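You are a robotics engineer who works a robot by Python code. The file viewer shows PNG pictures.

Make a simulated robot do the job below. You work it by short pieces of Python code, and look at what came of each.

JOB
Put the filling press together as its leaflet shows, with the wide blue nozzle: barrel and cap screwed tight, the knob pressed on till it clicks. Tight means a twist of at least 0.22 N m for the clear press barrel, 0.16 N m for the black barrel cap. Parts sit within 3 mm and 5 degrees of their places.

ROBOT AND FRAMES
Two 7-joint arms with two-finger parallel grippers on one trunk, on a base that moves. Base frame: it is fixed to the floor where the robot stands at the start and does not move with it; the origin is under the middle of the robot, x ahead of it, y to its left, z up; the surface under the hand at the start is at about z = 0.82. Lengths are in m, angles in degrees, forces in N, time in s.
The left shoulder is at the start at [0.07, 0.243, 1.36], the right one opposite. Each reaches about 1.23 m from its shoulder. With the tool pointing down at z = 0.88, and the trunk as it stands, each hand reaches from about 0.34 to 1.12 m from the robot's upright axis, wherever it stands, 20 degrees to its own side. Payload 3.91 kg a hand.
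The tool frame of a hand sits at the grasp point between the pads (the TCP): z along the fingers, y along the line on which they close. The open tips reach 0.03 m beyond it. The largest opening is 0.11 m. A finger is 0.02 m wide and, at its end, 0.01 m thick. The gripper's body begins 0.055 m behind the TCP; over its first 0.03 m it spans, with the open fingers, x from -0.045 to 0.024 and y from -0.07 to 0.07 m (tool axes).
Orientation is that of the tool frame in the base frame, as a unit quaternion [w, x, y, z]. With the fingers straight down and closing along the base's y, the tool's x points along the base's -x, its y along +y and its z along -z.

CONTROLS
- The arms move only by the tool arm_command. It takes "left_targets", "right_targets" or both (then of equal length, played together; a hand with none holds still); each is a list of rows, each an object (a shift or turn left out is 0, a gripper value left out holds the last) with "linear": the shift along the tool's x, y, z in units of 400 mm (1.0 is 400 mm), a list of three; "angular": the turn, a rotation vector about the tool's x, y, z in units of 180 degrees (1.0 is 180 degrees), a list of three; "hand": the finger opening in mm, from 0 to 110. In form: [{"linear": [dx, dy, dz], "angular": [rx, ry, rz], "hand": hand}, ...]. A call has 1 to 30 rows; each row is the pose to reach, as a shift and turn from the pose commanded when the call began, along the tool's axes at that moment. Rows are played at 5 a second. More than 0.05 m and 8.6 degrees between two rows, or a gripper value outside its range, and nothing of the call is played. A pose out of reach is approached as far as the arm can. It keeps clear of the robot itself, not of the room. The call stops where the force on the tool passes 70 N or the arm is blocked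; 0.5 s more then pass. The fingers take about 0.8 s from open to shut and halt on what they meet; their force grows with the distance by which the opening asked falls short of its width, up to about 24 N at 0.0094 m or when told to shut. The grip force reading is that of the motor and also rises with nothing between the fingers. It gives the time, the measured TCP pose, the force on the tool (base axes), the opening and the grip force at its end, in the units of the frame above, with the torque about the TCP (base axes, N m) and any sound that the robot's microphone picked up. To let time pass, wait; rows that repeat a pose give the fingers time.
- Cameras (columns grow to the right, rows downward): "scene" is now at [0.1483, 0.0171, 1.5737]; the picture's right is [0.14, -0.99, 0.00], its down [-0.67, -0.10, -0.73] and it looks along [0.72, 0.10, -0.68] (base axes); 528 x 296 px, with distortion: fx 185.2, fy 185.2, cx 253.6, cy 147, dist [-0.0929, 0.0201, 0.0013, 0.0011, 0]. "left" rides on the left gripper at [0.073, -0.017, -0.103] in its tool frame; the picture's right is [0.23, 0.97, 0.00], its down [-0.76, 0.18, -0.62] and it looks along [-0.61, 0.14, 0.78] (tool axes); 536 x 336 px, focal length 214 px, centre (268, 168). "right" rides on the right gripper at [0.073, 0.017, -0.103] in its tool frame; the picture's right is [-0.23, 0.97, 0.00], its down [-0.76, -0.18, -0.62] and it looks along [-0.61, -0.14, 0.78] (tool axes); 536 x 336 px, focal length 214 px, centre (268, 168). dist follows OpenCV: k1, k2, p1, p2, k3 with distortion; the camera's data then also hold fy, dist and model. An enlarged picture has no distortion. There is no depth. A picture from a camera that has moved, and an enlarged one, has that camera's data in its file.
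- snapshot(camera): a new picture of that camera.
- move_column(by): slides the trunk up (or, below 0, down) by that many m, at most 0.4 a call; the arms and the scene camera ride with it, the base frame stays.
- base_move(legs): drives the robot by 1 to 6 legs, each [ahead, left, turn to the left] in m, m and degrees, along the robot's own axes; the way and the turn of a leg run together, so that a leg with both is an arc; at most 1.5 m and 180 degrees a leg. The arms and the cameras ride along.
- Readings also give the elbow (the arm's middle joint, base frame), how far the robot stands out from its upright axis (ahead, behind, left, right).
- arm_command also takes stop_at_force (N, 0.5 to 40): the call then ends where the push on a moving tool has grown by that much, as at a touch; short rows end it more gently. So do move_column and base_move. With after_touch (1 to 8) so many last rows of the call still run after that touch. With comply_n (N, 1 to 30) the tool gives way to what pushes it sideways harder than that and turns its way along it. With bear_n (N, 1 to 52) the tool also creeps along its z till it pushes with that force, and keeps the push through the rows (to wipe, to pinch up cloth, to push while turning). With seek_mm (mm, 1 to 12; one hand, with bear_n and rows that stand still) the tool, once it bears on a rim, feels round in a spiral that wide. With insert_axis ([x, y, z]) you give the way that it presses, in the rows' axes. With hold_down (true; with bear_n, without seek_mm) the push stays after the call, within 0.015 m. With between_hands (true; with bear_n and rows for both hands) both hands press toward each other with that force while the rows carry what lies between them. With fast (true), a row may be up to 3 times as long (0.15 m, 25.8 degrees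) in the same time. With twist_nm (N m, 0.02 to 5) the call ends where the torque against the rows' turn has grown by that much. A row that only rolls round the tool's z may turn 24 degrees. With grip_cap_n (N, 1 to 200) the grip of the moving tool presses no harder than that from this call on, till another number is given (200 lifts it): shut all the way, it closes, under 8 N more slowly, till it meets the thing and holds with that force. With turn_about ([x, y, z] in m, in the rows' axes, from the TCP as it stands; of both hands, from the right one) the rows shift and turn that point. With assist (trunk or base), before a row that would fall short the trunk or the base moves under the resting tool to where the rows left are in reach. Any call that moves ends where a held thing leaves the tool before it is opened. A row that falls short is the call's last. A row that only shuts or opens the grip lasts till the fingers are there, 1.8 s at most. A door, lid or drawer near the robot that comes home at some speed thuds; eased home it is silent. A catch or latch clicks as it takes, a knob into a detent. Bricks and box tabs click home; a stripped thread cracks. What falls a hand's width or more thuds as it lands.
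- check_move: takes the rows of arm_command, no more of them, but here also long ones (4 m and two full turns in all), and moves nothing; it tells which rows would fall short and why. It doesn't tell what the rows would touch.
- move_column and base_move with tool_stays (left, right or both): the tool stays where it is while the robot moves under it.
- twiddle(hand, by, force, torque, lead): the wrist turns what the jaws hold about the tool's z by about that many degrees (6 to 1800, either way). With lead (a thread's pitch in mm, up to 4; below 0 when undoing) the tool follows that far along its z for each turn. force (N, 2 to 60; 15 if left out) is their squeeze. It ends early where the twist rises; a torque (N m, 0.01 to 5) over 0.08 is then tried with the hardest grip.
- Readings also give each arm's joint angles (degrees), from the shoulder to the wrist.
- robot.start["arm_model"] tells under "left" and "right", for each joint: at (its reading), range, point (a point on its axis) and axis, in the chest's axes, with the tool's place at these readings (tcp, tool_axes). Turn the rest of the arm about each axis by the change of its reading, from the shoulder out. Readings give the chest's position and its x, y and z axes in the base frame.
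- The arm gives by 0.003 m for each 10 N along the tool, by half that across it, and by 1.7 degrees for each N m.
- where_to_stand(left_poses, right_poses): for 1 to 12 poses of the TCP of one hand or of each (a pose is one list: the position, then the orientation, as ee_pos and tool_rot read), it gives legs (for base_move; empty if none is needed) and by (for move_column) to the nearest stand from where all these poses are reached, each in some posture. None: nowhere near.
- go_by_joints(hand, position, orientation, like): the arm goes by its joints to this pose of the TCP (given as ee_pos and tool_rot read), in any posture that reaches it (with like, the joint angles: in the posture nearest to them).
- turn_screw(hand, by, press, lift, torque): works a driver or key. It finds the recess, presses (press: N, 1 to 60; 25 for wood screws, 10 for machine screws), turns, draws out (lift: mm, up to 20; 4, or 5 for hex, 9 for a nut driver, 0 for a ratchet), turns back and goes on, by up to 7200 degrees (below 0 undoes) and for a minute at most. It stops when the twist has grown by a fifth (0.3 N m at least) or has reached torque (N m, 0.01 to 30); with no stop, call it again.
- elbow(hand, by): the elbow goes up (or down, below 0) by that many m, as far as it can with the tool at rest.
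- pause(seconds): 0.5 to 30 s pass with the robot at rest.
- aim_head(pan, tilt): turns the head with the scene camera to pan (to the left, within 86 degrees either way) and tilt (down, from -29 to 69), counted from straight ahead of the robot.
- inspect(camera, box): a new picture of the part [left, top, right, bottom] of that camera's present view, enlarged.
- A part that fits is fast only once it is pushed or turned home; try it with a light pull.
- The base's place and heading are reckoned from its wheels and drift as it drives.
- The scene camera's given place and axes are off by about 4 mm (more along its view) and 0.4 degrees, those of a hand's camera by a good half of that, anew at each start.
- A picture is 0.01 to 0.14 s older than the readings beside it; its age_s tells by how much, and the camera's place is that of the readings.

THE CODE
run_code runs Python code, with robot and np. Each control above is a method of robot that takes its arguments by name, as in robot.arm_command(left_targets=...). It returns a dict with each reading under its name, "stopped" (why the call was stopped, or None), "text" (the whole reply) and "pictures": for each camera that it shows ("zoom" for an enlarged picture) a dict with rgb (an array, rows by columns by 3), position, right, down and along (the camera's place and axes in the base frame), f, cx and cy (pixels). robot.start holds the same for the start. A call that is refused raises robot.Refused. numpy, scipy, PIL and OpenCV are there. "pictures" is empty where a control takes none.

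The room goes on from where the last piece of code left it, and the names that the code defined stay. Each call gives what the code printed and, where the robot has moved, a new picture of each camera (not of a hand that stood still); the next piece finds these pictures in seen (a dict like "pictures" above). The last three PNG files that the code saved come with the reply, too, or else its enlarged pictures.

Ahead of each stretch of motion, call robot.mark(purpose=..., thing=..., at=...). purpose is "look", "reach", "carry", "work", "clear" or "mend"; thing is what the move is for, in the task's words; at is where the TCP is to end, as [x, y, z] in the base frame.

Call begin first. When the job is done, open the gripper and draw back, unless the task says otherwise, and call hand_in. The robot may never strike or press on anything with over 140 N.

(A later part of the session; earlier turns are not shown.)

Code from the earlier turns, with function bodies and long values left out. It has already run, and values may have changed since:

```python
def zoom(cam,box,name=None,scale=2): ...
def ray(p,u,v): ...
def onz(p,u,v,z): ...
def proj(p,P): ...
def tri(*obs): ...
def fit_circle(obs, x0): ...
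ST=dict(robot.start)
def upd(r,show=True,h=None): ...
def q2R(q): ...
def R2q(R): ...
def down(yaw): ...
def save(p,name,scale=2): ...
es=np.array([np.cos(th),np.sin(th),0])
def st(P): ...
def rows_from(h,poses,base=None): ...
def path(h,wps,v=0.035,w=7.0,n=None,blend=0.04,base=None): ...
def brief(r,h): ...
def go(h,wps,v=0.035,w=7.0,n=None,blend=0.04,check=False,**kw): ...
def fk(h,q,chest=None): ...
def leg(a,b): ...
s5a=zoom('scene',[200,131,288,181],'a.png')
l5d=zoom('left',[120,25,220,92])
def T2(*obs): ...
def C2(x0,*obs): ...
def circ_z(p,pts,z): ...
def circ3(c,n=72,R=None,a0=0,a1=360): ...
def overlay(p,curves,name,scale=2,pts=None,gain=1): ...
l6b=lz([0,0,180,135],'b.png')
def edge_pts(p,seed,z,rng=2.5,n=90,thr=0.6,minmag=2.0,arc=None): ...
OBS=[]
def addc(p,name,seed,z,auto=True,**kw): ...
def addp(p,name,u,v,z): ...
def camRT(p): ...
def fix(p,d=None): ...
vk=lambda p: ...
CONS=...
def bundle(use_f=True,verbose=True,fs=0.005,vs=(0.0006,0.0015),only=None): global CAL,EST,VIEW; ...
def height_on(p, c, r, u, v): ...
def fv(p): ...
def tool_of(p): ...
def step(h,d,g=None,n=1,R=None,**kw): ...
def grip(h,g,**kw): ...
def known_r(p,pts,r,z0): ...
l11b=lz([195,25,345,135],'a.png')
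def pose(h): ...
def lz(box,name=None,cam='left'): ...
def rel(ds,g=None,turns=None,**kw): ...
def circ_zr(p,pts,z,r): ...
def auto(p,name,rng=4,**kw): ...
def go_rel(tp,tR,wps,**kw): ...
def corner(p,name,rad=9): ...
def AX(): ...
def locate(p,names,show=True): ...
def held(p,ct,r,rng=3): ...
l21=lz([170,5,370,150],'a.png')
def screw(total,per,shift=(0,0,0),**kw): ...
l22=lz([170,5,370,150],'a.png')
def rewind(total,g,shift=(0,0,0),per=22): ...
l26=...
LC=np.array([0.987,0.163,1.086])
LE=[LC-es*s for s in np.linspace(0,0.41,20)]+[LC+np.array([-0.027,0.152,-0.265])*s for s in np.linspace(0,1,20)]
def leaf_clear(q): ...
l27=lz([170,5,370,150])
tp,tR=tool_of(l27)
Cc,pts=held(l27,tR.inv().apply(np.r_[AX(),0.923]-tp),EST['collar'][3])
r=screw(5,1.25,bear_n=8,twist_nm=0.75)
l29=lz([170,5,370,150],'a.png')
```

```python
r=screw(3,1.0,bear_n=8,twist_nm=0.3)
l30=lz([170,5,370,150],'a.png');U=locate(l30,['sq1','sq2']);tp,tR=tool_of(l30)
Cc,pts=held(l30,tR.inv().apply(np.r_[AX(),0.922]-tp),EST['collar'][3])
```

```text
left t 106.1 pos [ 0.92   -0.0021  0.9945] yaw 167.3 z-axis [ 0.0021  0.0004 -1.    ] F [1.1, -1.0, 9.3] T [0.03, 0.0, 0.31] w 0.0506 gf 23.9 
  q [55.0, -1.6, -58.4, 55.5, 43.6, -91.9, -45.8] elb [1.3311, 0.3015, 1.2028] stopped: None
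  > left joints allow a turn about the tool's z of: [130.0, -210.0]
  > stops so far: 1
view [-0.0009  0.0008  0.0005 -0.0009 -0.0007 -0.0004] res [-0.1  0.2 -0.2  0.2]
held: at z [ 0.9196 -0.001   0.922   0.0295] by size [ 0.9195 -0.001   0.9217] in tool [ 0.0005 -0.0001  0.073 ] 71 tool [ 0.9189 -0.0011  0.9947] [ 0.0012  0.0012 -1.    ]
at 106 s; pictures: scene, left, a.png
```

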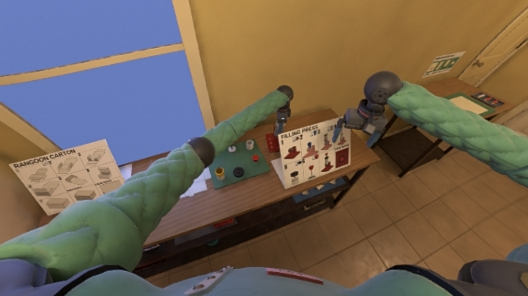

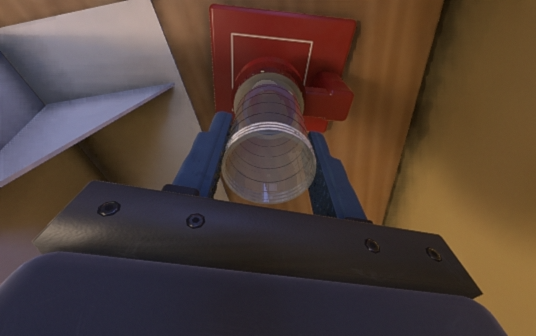

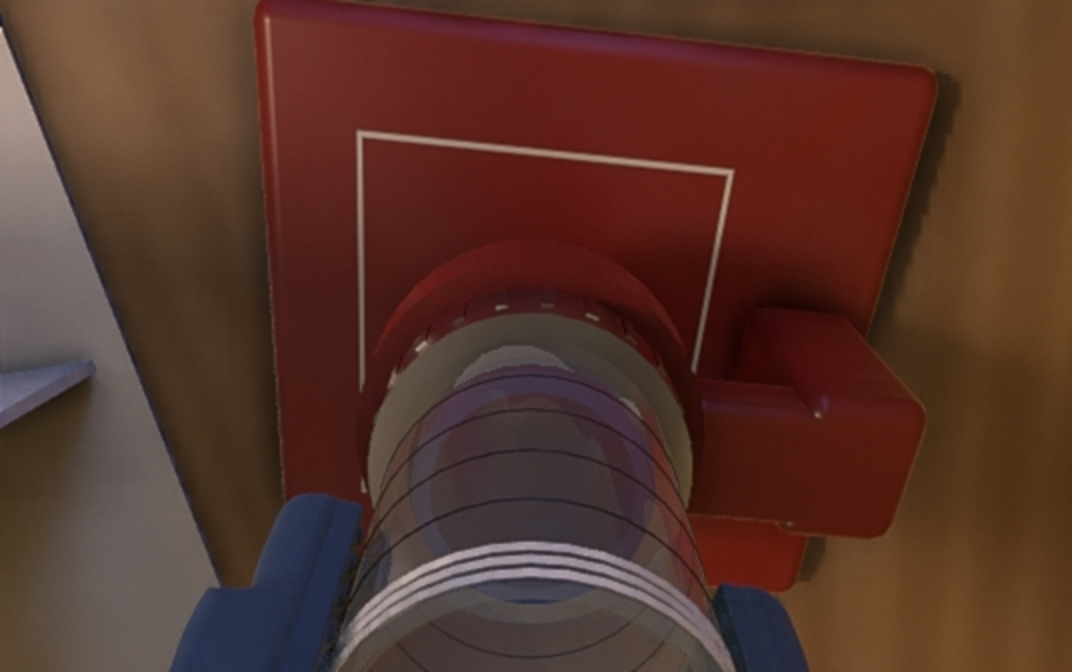

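```python
robot.mark(purpose='clear',thing='clear press barrel',at=[0.92,-0.001,1.07])
r=grip('left',66)
l31=lz([190,30,350,215]);U=locate(l31,['sq1','sq2']);save(l31,'b.png')
robot.mark(purpose='reach',thing='plunger',at=[1.2038,0.0022,0.954])
p,R=pose('left')
r=go('left',[([p[0],p[1],1.085],down(170),66),([1.0,0.0,1.085],down(178),66),([1.2038,0.001,1.05],down(-160),36),([1.2038,0.001,1.0],down(-160),36)],v=0.034,blend=0.04)
l32=lz([200,45,340,165],'a.png')
```

```text
left t 107.7 pos [0.92   0.0019 0.9967] yaw 167.3 z-axis [ 0.002   0.0014 -1.    ] F [0.8, 0.7, -0.3] T [-0.01, -0.01, -0.04] w 0.0665 gf 0.1 
  q [54.9, -1.3, -58.4, 56.2, 43.6, -92.3, -45.6] elb [1.3326, 0.3016, 1.2001] stopped: None
  > left_mean force: [-0.35, -1.23, 0.11]
  > right_mean force: [-0.22, -0.03, -0.26]
  > left joints allow a turn about the tool's z of: [130.0, -210.0]
  > stops so far: 1
view [ 0.001   0.      0.0003 -0.0002  0.0007  0.0006] res [ 0.8 -0.1 -0.2  0.1]
left t 111.1 pos [ 1.2041 -0.005   0.9935] yaw -160.8 z-axis [-0.0043  0.0003 -1.    ] F [0.7, 0.6, 0.1] T [0.0, -0.03, 0.01] w 0.0355 gf 0.0 
  q [42.4, 22.1, -46.2, 82.1, 43.5, -99.1, -21.5] elb [1.5693, 0.3471, 1.1347] stopped: None
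  > left joints allow a turn about the tool's z of: [160.0, -230.0]
  > stops so far: 1
at 111 s; pictures: scene, left, b.png, a.png
```

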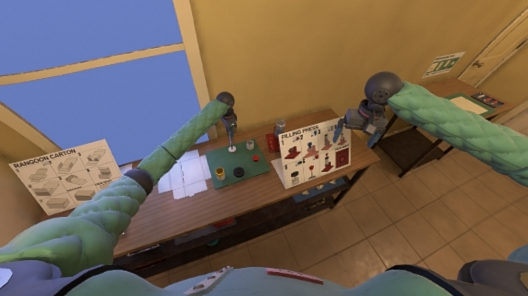

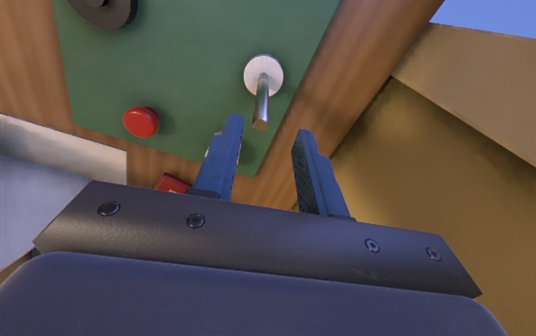

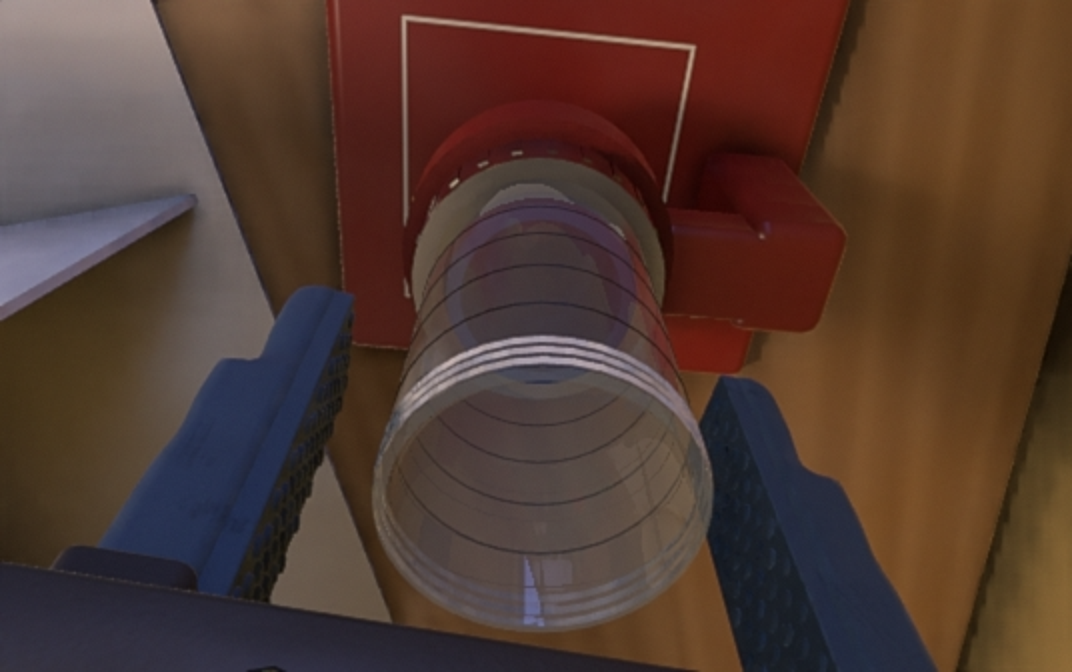

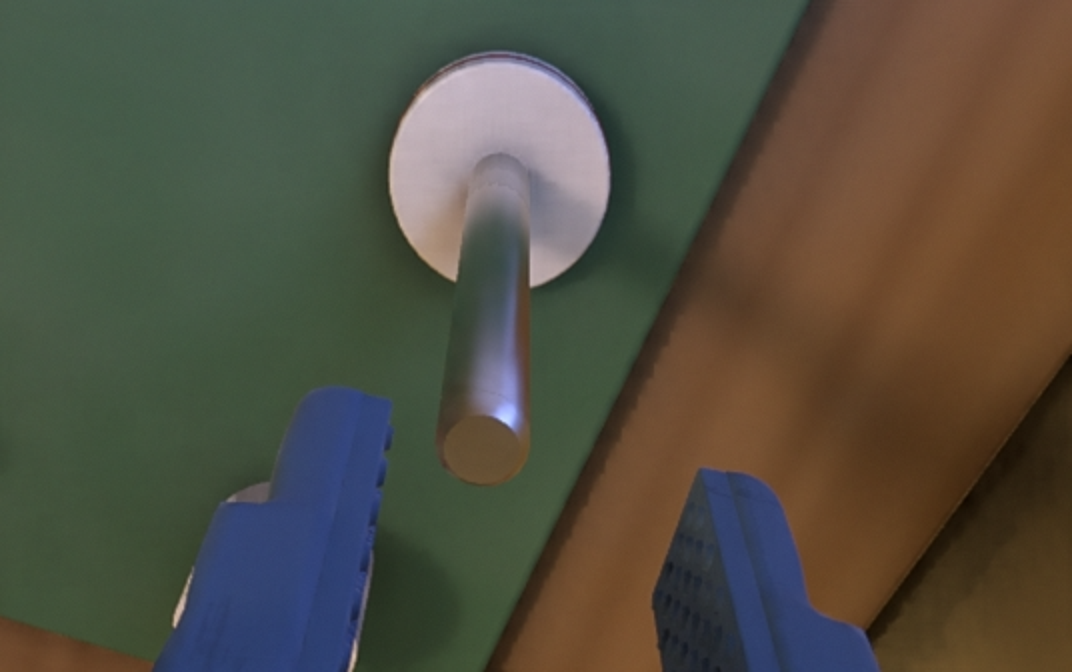

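```python
l32k=lz([96,92,186,150],'b.png');print(vk(l32),vk(l32k))
addc(l32,'disc',[(389,175),(425,93),(500,62),(575,93),(609,175),(575,260),(420,255)],0.844,rng=1.5)
addc(l32,'rod',[(444,450),(455,425),(482,415),(508,426),(519,450),(508,475),(482,485),(455,475)],0.9576,auto=False)
for p,ns in((l21,['sq0','sq1','sq3']),(l22,['sq2','sq3']),(l30,['sq1','sq2'])):
    for n in ns: addp(p,n,*corner(p,n),0.837)
OBS[:]=[o for o in OBS if not(o[1]=='ring' and (o[0] is l6b or o[0] is l11b))]
bundle(fs=0.003,vs=(0.0008,0.0015),only=['left','rod','disc','ring','sq0','fing',vk(l32)])
tp,tR=tool_of(l32);print(tp,tR.apply([0,0,1]),AX())
for n in('rod','disc'): print(n,tR.inv().apply(EST[n][:3]-tp))
```

```text
('left', 1.2689, 0.0351, 1.0965) ('left', 1.2689, 0.0351, 1.0965)
disc [1.205  0.0018 0.844  0.0222] 24
rod [1.2045 0.0016 0.9576 0.0049] 8
  big collar ('left', 1.3581, 0.2522, 1.3618) 2.48
  big btop ('left', 1.2426, 0.1224, 1.077) 4.8
  big btop ('left', 1.3581, 0.2522, 1.3618) 3.58
  big btop ('left', 1.2413, 0.119, 1.0262) 2.4
cost 117.2
left [-0.0012 -0.0005  0.0029  0.0027  0.0024 -0.0024  0.0009] sd [0.2 0.6 0.9 1.2 1.1 1.1 1.9]
rod [1.2041 0.002  0.9575 0.0048] sd [0.3 0.4 1.  0. ]
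disc [1.2041 0.0019 0.844  0.0219] sd [0.3 0.4 1.1 0.1]
ring [ 0.9195 -0.0013  0.9157  0.0256] sd [0.3 0.4 1.4 0.2]
sq0 [0.8812 0.0439 0.8363] sd [0.3 0.3 1.1]
fing [0.0097 0.0014 0.0299] sd [0.1 0.2 0.9]
('left', 1.2689, 0.0351, 1.0965) [ 0.0002  0.0003  0.0003 -0.0006  0.0003  0.0002] sd [0.4 0.4 0.6 1.3 1.3 1.4]
[ 1.2038 -0.0054  0.9935] [-0.0047 -0.0003 -1.    ] [ 0.9197 -0.0012]
rod [ 0.0028 -0.0069  0.036 ]
disc [ 0.0034 -0.0066  0.1494]
at 111 s; pictures: b.png
```

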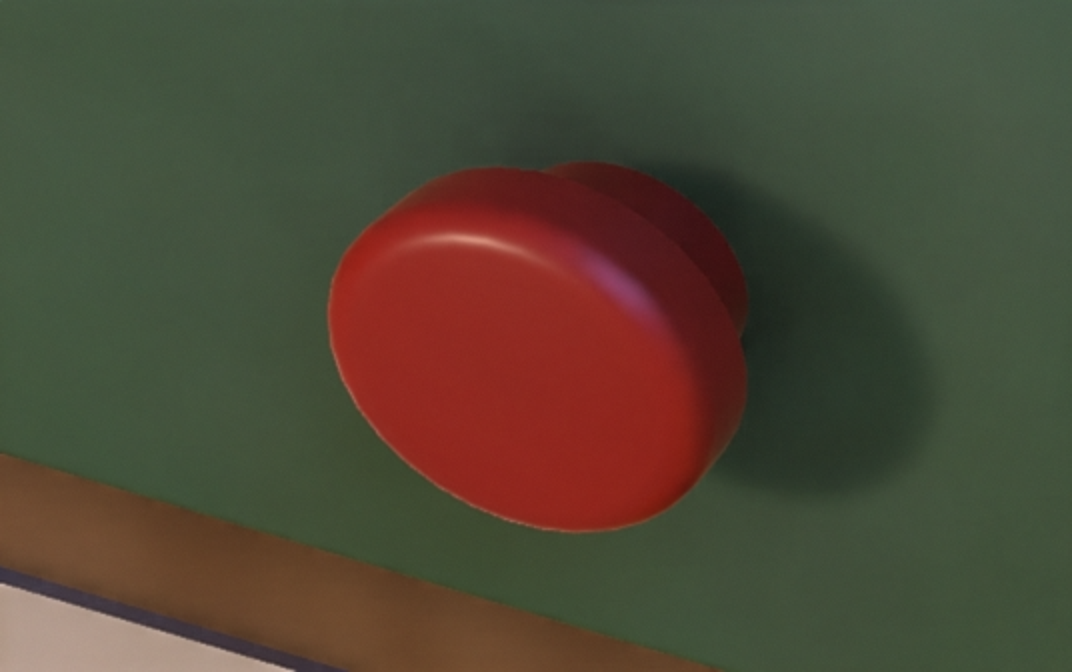

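```python
c=EST['rod']
r=go_rel(tp,tR,[([c[0],c[1],0.985],down(-160),30),([c[0],c[1],0.954],down(-160),26)],v=0.014,blend=0.01)
l33=lz([200,45,340,190],'a.png')
tp,tR=tool_of(l33)
D,pts=held(l33,tR.inv().apply(EST['disc'][:3]-tp),EST['disc'][3],rng=4);Rd,pts2=held(l33,tR.inv().apply(EST['rod'][:3]-tp),EST['rod'][3],rng=4)
overlay(l33,[],'a.png',pts=np.r_[pts,pts2])
```

```text
left t 112.5 pos [1.2022 0.0013 0.9548] yaw -160.0 z-axis [-0.0023  0.     -1.    ] F [0.0, -0.4, -0.4] T [0.03, 0.0, 0.01] w 0.0258 gf 0.0 
  q [40.6, 21.8, -46.9, 80.4, 42.2, -96.3, -21.3] elb [1.5675, 0.3566, 1.1214] stopped: None
  > left joints allow a turn about the tool's z of: [160.0, -220.0]
  > stops so far: 1
held: at z [1.202  0.0013 0.844  0.0219] by size [1.2022 0.0014 0.8444] in tool [ 0.0002 -0.      0.1104] 80 tool [1.2022 0.0013 0.9548] [-0.0023  0.     -1.    ]
held: at z [1.2036 0.0015 0.9575 0.005 ] by size [1.2065 0.0034 0.9621] in tool [ 0.0048 -0.0005 -0.0073] 29 tool [1.2022 0.0013 0.9548] [-0.0023  0.     -1.    ]
at 113 s; pictures: scene, left, a.png
```

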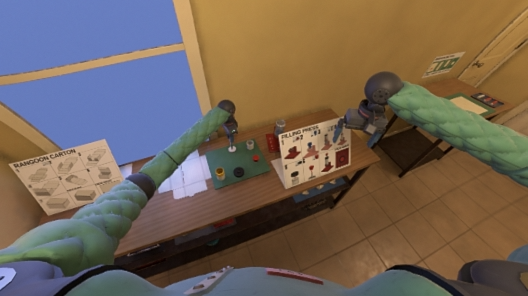

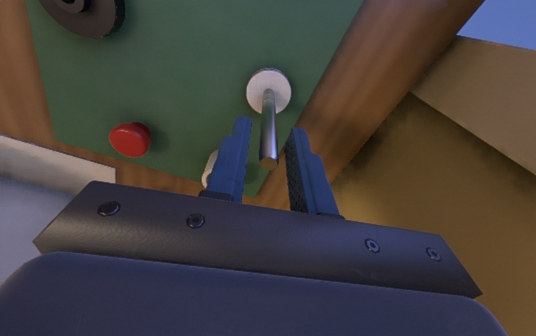

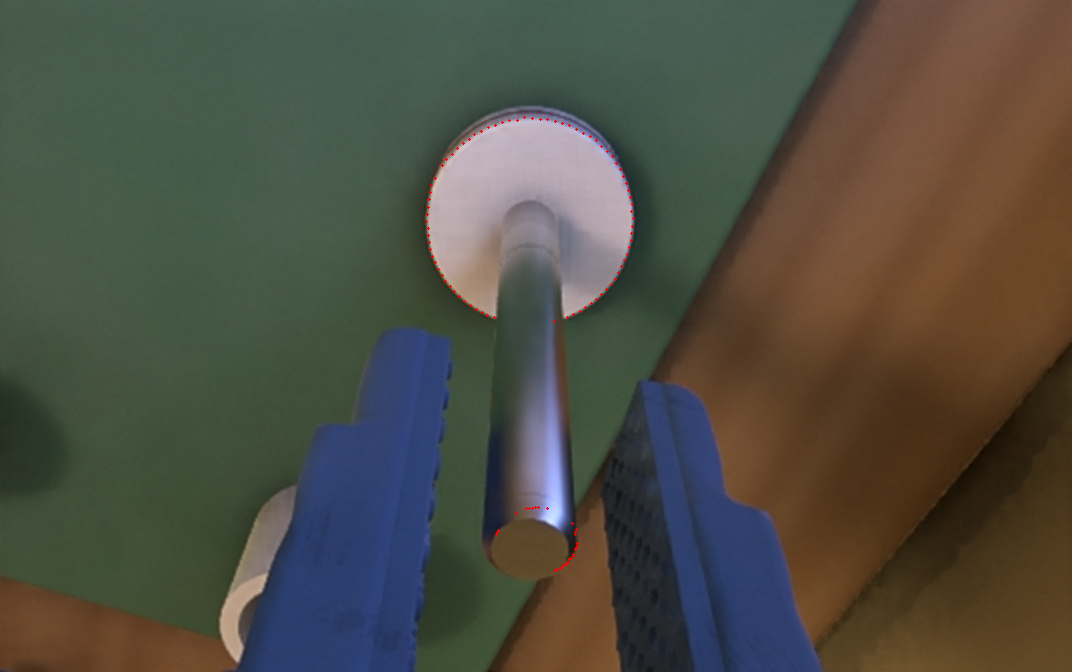

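```python
r=grip('left',0)
if 0.008<ST['left_width']<0.014:
    robot.mark(purpose='carry',thing='plunger',at=[0.9197,-0.0012,1.048])
    p,R=pose('left')
    r=go('left',[([p[0],p[1],1.07],down(-158)),([1.04,0.0,1.17],down(-135)),([0.92,0.0,1.17],down(-120)),([0.92,0.0,1.142],down(-120))],v=0.032,blend=0.05)
    l34=lz([200,30,340,175],'a.png');l34b=lz([215,20,325,120],'b.png');s34=lz([235,90,323,140],'c.png',cam='scene')
```

```text
left t 113.3 pos [1.2021 0.0012 0.9542] yaw -160.0 z-axis [-0.001   0.0009 -1.    ] F [-0.4, -0.5, -0.4] T [-0.03, -0.03, -0.01] w 0.0115 gf 24.0 
  q [40.6, 21.7, -47.0, 80.3, 42.1, -96.3, -21.3] elb [1.5675, 0.3566, 1.1214] stopped: None
  > left_mean force: [0.27, 0.33, -0.25]
  > right_mean force: [-0.11, -0.01, 0.05]
  > left joints allow a turn about the tool's z of: [160.0, -220.0]
  > stops so far: 1
left t 117.2 pos [0.9211 0.0009 1.1414] yaw -119.7 z-axis [ 0.0082  0.0032 -1.    ] F [0.0, 0.3, -1.1] T [0.0, -0.02, 0.01] w 0.0115 gf 24.2 
  q [62.4, 1.8, -59.4, 65.7, 51.6, -101.9, 33.2] elb [1.3578, 0.2598, 1.2591] stopped: None
  > left joints allow a turn about the tool's z of: [210.0, -160.0]
  > stops so far: 1
at 117 s; pictures: scene, left, a.png, b.png, c.png
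```

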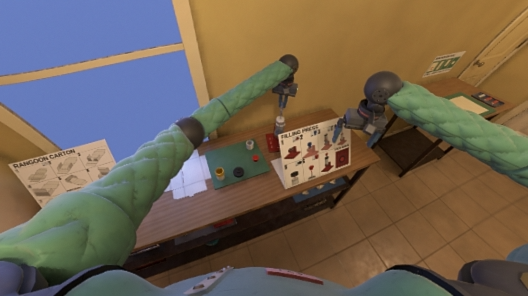

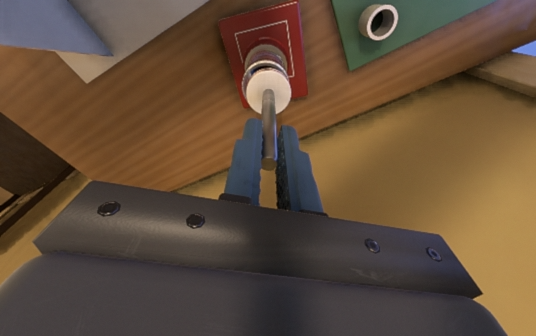

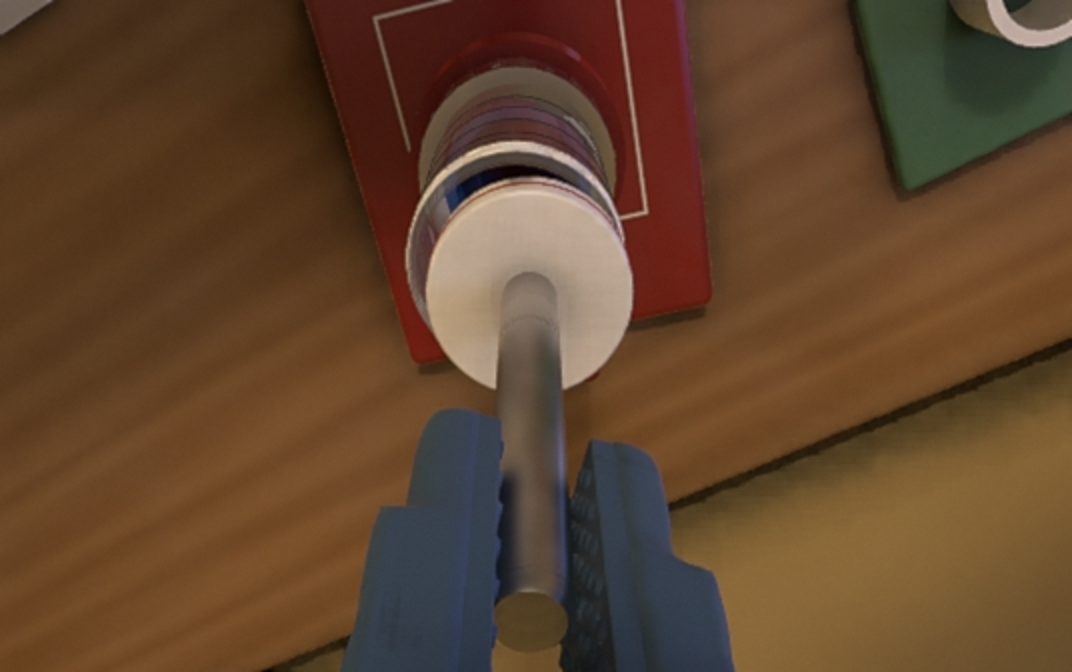

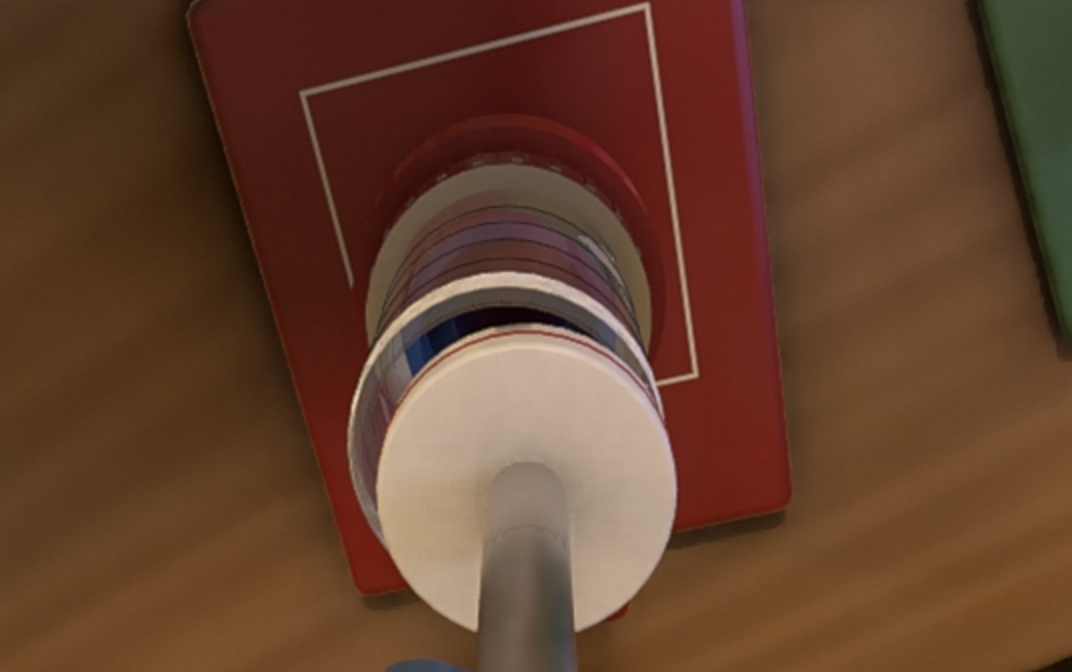

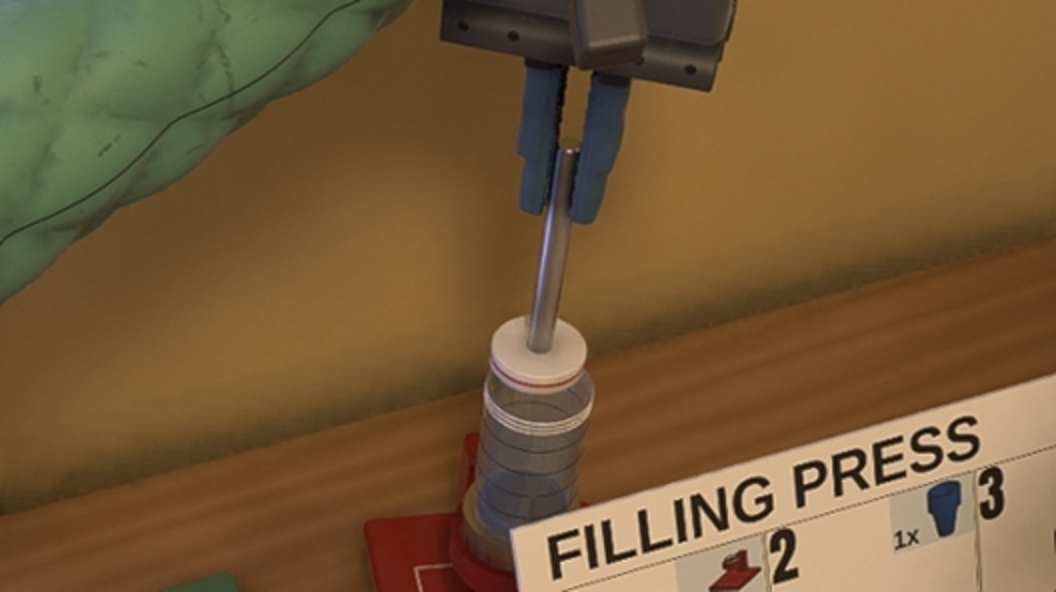

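```python
l35=lz([213,14,323,118]);print(vk(l34b),vk(l35))
U=locate(l35,['sq0','sq1','sq2']);q=fv(l35);tp,tR=tool_of(l35)
D,pts=held(l35,[0.0002,0,0.1104],EST['disc'][3])
BT=np.r_[AX(),0.9217+EST['btop'][2]-EST['collar'][2]];print('barrel top',BT,'offset',BT[:2]-D[:2])
print('top from the grip picture',known_r(fv(l31),[(374,495),(412,412),(543,360),(672,412),(712,492),(672,580),(543,632),(420,590)],EST['btop'][3],1.005))
overlay(q,[circ3([*BT,0.0254]),circ3([*BT,0.0228]),circ3([*AX(),0.9217,0.0296])],'a.png',pts=pts)
```

```text
('left', 0.9425, 0.0731, 1.2451) ('left', 0.9425, 0.0731, 1.2451)
view [ 0.0007  0.0007  0.0002 -0.001   0.0006  0.0008] res [-0.1 -0.3  0.5  0.2 -0.   0.4]
held: at z [0.9227 0.0005 1.0313 0.0222] by size [0.9229 0.0014 1.034 ] in tool [ 0.0011 -0.0003  0.1077] 54 tool [ 0.9216 -0.      1.1417] [ 0.0089  0.002  -1.    ]
barrel top [ 0.9197 -0.0012  1.0052] offset [-0.0032 -0.0026]
top from the grip picture [0.9201 0.0005 1.0068]
at 117 s; pictures: a.png
```

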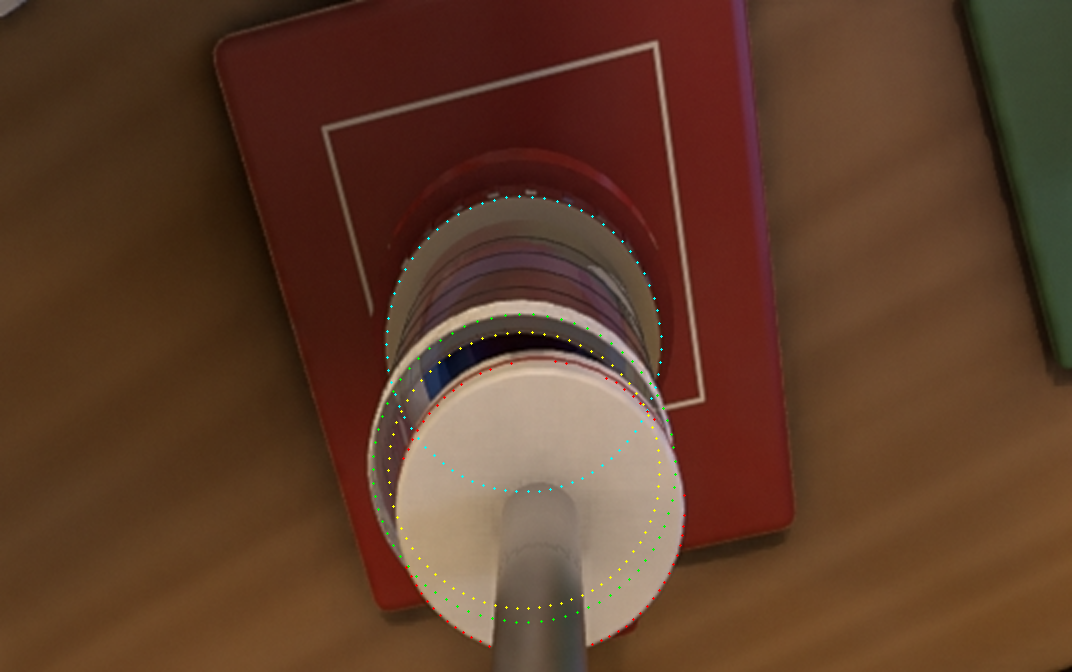

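```python
r=go_rel(tp,tR,[([0.9194,-0.0012,1.1285],down(-120))],n=3)
l36=lz([213,14,323,118]);U=locate(l36,['sq0','sq1','sq2']);q=fv(l36);tp,tR=tool_of(l36)
D=tp+tR.apply([0.0002,0,0.1104]);print(tp,tR.apply([0,0,1]),'disc',D,'offset',BT[:2]-D[:2])
l36b=lz([223,58,313,116]);q=fv(l36b)
overlay(q,[circ3([*BT,0.0254]),circ3([*BT,0.0228]),circ3([*D,0.0219])],'a.png');save(l36b,'b.png')
```

```text
left t 118.0 pos [ 0.92   -0.0002  1.1277] yaw -120.3 z-axis [-0.0009 -0.0039 -1.    ] F [-0.4, -0.2, -0.7] T [0.0, -0.01, -0.03] w 0.0115 gf 24.2 
  q [61.9, 1.5, -59.7, 64.8, 51.0, -100.4, 32.3] elb [1.3527, 0.2634, 1.2543] stopped: None
  > left joints allow a turn about the tool's z of: [210.0, -160.0]
  > stops so far: 1
view [-0.0005  0.001   0.0003 -0.0014 -0.0006 -0.0003] res [-0.4  0.1  0.1  0.   0.1  0.3]
[ 0.9191 -0.0011  1.1282] [-0.002  -0.0051 -1.    ] disc [ 0.919  -0.0015  1.0178] offset [0.0007 0.0003]
at 118 s; pictures: scene, left, a.png, b.png
```

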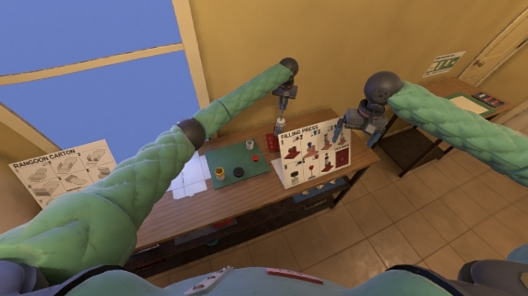

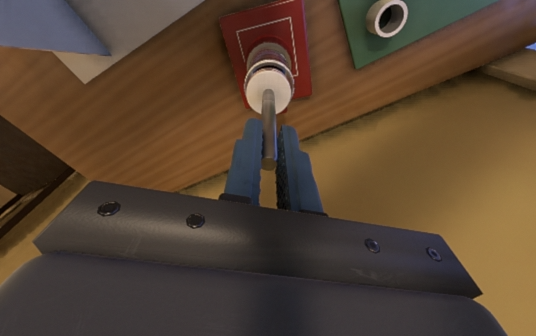

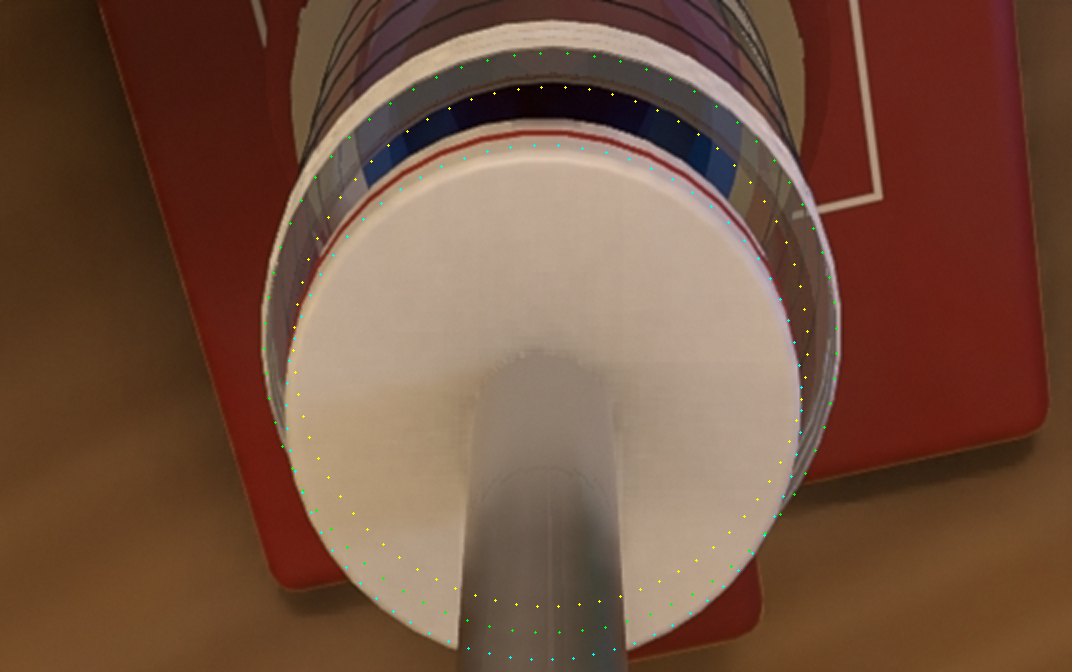

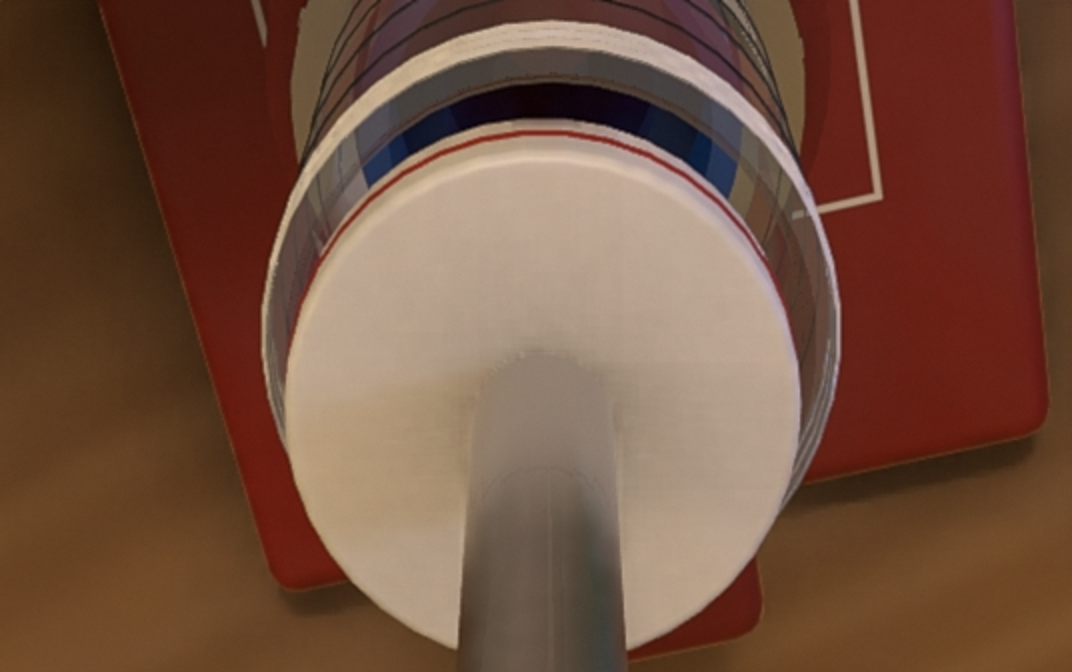

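```python
dx,dy=0.0008,0.0006
zs=[0.001,0.003,0.006,0.010]+list(np.arange(0.015,0.076,0.005))+[0.079,0.082,0.085,0.088,0.091]
r=rel([[dx,dy,-z] for z in zs],stop_at_force=9)
l37=lz([190,14,350,190],'a.png');U=locate(l37,['sq0','sq1']);tp,tR=tool_of(l37);print(tp,tR.apply([0,0,1]))
s37=lz([235,100,323,150],'c.png',cam='scene')
```

```text
left t 122.7 pos [ 0.9175 -0.0004  1.0484] yaw -120.3 z-axis [ 0.0014  0.0007 -1.    ] F [0.3, -0.4, 0.3] T [-0.01, -0.04, -0.01] w 0.0115 gf 23.9 
  q [58.8, 0.8, -61.8, 60.3, 49.1, -94.6, 30.4] elb [1.3486, 0.2796, 1.2311] stopped: stopped in row 21 (left hand): the force on the tool changed by as much as was asked; the commanded pose now lies on the row's line, as far along as the tool got
  > left joints allow a turn about the tool's z of: [200.0, -160.0]
  > stops so far: 1
  > stopped in row 21 (left hand): the force on the tool changed by as much as was asked; the commanded pose now lies on the row's line, as far along as the tool got
  pic pose [ 0.9175 -0.0004  1.0484] [ 0.0014  0.0007 -1.    ]
view [ 0.0013  0.0006  0.0002 -0.0007  0.0012  0.0007] res [0.  0.3 0.7 0.1]
[ 0.9186 -0.0016  1.0487] [ 0.0026 -0.0004 -1.    ]
at 123 s; pictures: scene, left, a.png, c.png
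```

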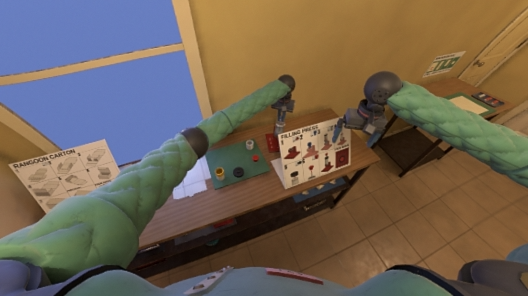

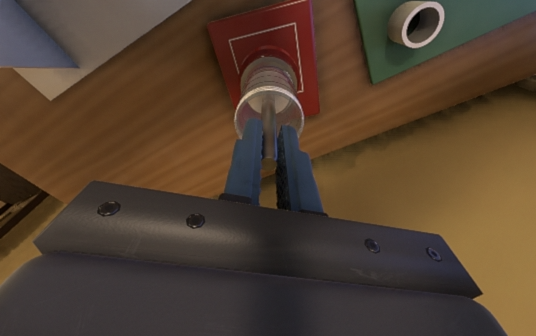

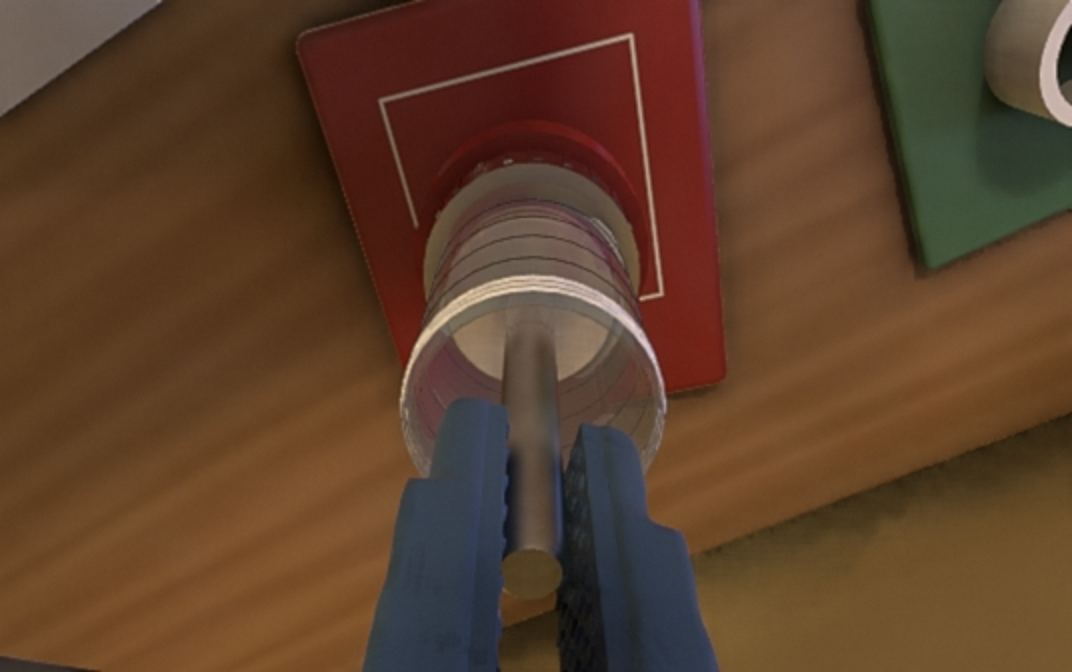

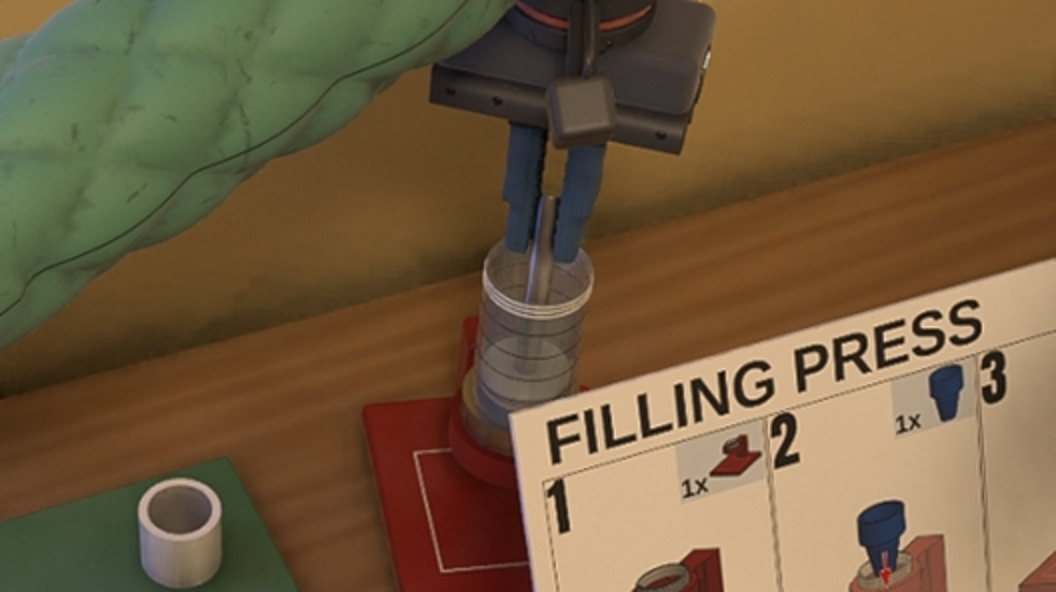

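```python
addc(l5d,'boss',[(624,190),(640,155),(672,143),(720,165),(745,228),(730,266),(700,277),(650,253)],0.855,auto=False)
addc(s5a,'boss',[(447,463),(470,442),(498,465),(474,487)],0.855,auto=False)
addc(l5d,'cap',[(551,160),(575,80),(660,37),(750,68),(820,155),(842,245),(815,320),(730,359),(640,327),(575,245)],0.848,auto=False)
addc(s5a,'cap',[(409,478),(428,437),(472,421),(518,436),(538,475),(475,532)],0.848,auto=False)
CONS.append(lambda g:(g('boss')[:2]-g('cap')[:2])/0.0002)
print(tri((fv(s5a),472/2,464/2),(fv(l5d),685/2,210/2)))
robot.mark(purpose='clear',thing='plunger',at=[0.9187,-0.001,1.11])
r=grip('left',30)
l38=lz([190,14,350,190],'b.png');U=locate(l38,['sq0','sq1'])
X,_=tri((fv(s5a),472/2,464/2),(fv(l5d),685/2,210/2))
robot.mark(purpose='reach',thing='black barrel cap',at=[X[0],X[1],0.867])
p,R=pose('left')
r=go('left',[([p[0],p[1],1.125],down(-118),40),([1.10,0.03,1.10],down(-88),80),([X[0],X[1],0.99],down(-55),80),([X[0],X[1],0.915],down(-55),80)],v=0.034,blend=0.04)
l39=lz([190,45,350,165],'a.png')
```

```text
boss [1.188  0.169  0.855  0.0122] 8
boss [1.1884 0.1755 0.855  0.0119] 4
cap [1.1885 0.1691 0.848  0.0295] 10
cap [1.1889 0.1769 0.848  0.0297] 6
(array([1.1888, 0.1687, 0.8578]), [0.0, 0.0])
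left t 123.7 pos [0.9189 0.0004 1.0482] yaw -120.3 z-axis [-0.0069 -0.0018 -1.    ] F [0.2, 0.2, 0.7] T [0.0, 0.0, -0.01] w 0.0306 gf 0.0 
  q [58.6, 0.9, -61.6, 60.6, 49.2, -94.3, 30.4] elb [1.3494, 0.2809, 1.228] stopped: None
  > left_mean force: [0.2, -0.53, 0.87]
  > right_mean force: [-0.04, -0.15, 0.1]
  > left joints allow a turn about the tool's z of: [200.0, -160.0]
  > stops so far: 1
view [ 0.0004  0.0005  0.0002 -0.0006  0.0004  0.0002] res [-0.   0.1  0.3  0.2]
left t 128.3 pos [1.1906 0.1671 0.9156] yaw -54.9 z-axis [ 0.007  0.001 -1.   ] F [-0.1, -0.1, 0.0] T [0.05, 0.04, 0.01] w 0.0805 gf 0.1 
  q [30.5, 26.6, -52.7, 99.0, 39.6, -96.9, 97.2] elb [1.6226, 0.4284, 1.0785] stopped: None
  > left joints allow a turn about the tool's z of: [290.0, -110.0]
  > stops so far: 1
at 128 s; pictures: scene, left, b.png, a.png
```

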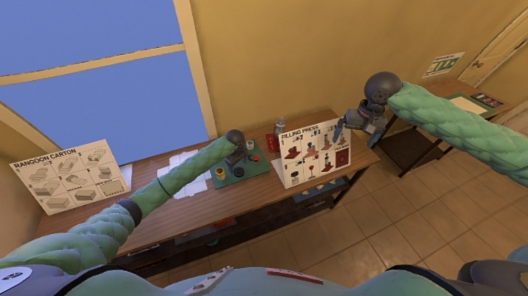

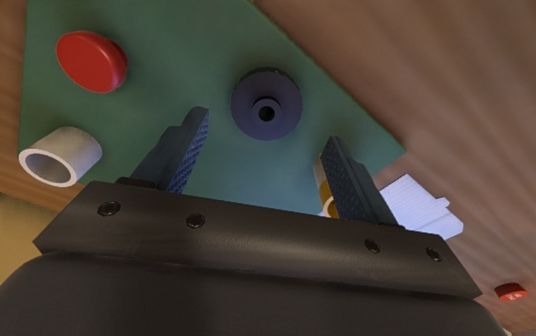

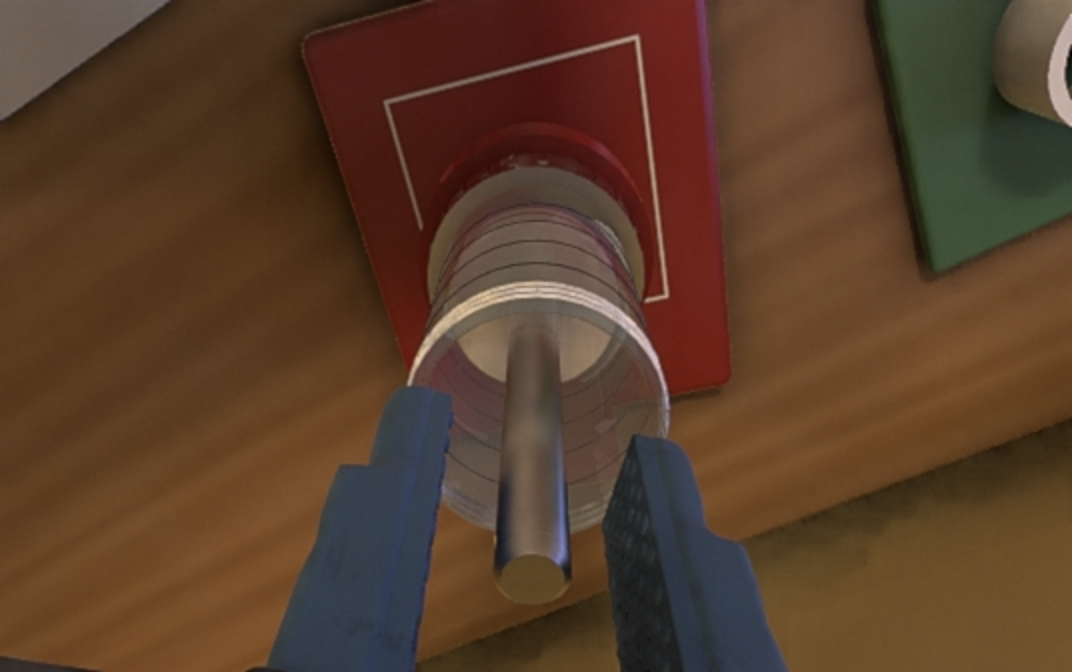

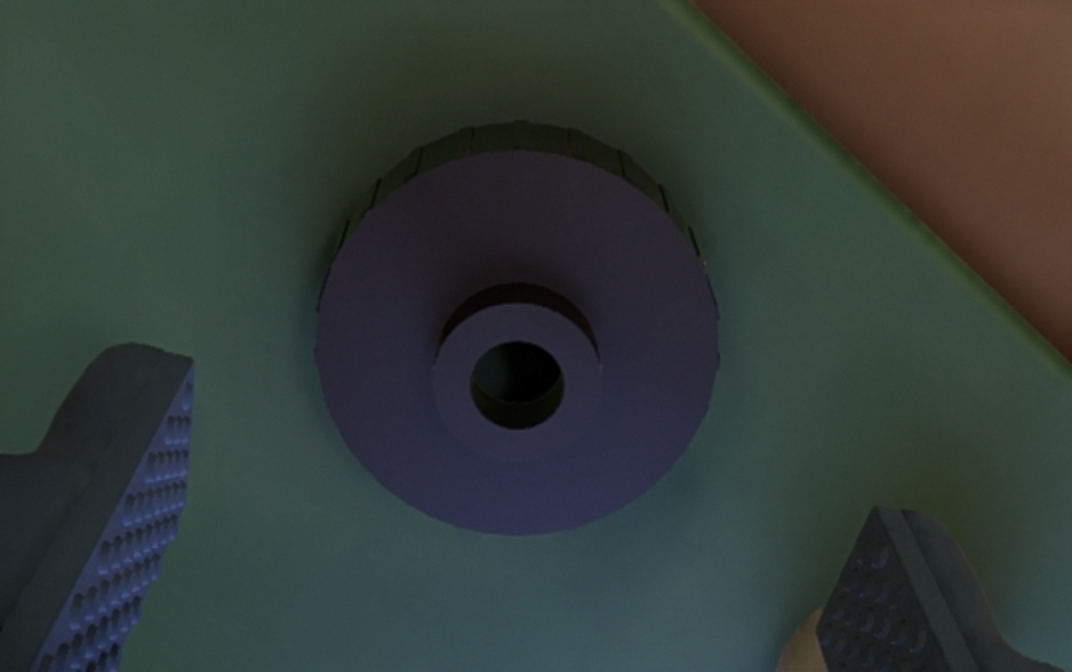

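```python
l39k=lz([40,25,150,100],'b.png');print(vk(l39),vk(l39k))
pa=addc(l39,'cap',[(316,345),(372,208),(518,151),(662,208),(718,345),(660,476),(518,535),(378,476)],0.849,rng=1.5,minmag=1.0)
pb=addc(l39,'hole',[(470,385),(517,341),(564,385),(517,429)],0.857,rng=1.5,minmag=1.0)
addc(l5d,'hole',[(652,200),(662,180),(680,175),(705,190),(718,222),(710,243),(692,247),(665,232)],0.857,rng=1.5,minmag=1.0)
addc(l39,'boss',[(434,375),(460,325),(517,303),(575,325),(600,372)],0.857,auto=False)
CONS.append(lambda g:(g('boss')[:3]-g('hole')[:3])/0.0001)
OBS[:]=[o for o in OBS if not(o[1]=='cap' and o[0] is s5a)]
bundle(fs=0.003,vs=(0.0008,0.0015),only=['left','cap','boss','hole',vk(l39)])
tp,tR=tool_of(l39);print(tp,tR.apply([0,0,1]),'cap bottom',height_on(fv(l39),EST['cap'],EST['cap'][3],497,123))
overlay(fv(l39),[circ3(EST['cap']),circ3(EST['boss']),circ3(EST['hole'])],'a.png',gain=2,pts=np.r_[pa,pb])
```

```text
('left', 1.1337, 0.218, 1.0186) ('left', 1.1337, 0.218, 1.0186)
cap [1.1887 0.1683 0.849  0.0298] 24
hole [1.1887 0.1682 0.857  0.0067] 24
hole [1.1885 0.1692 0.857  0.0067] 24
boss [1.1885 0.1684 0.857  0.012 ] 5
  big collar ('left', 1.3581, 0.2522, 1.3618) 2.48
  big btop ('left', 1.2426, 0.1224, 1.077) 4.8
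  big btop ('left', 1.3581, 0.2522, 1.3618) 3.58
  big btop ('left', 1.2413, 0.119, 1.0262) 2.4
  big cap ('left', 1.3581, 0.2522, 1.3618) 2.82
cost 134.1
left [-0.0012 -0.0005  0.003   0.0027  0.0024 -0.0024  0.0008] sd [0.2 0.6 0.9 1.2 1.1 1.1 1.8]
cap [1.1885 0.1682 0.8486 0.0293] sd [0.4 0.4 1.3 0.1]
boss [1.1884 0.1682 0.8567 0.012 ] sd [0.4 0.4 1.3 0.1]
hole [1.1884 0.1682 0.8567 0.0066] sd [0.4 0.4 1.3 0.1]
('left', 1.1337, 0.218, 1.0186) [ 0.0006 -0.0001  0.      0.0001  0.0004  0.0001] sd [0.4 0.5 0.6 1.4 1.4 1.5]
[1.191  0.1677 0.9156] [ 0.0072  0.0014 -1.    ] cap bottom 0.8337235023556835
at 128 s; pictures: b.png, a.png
```

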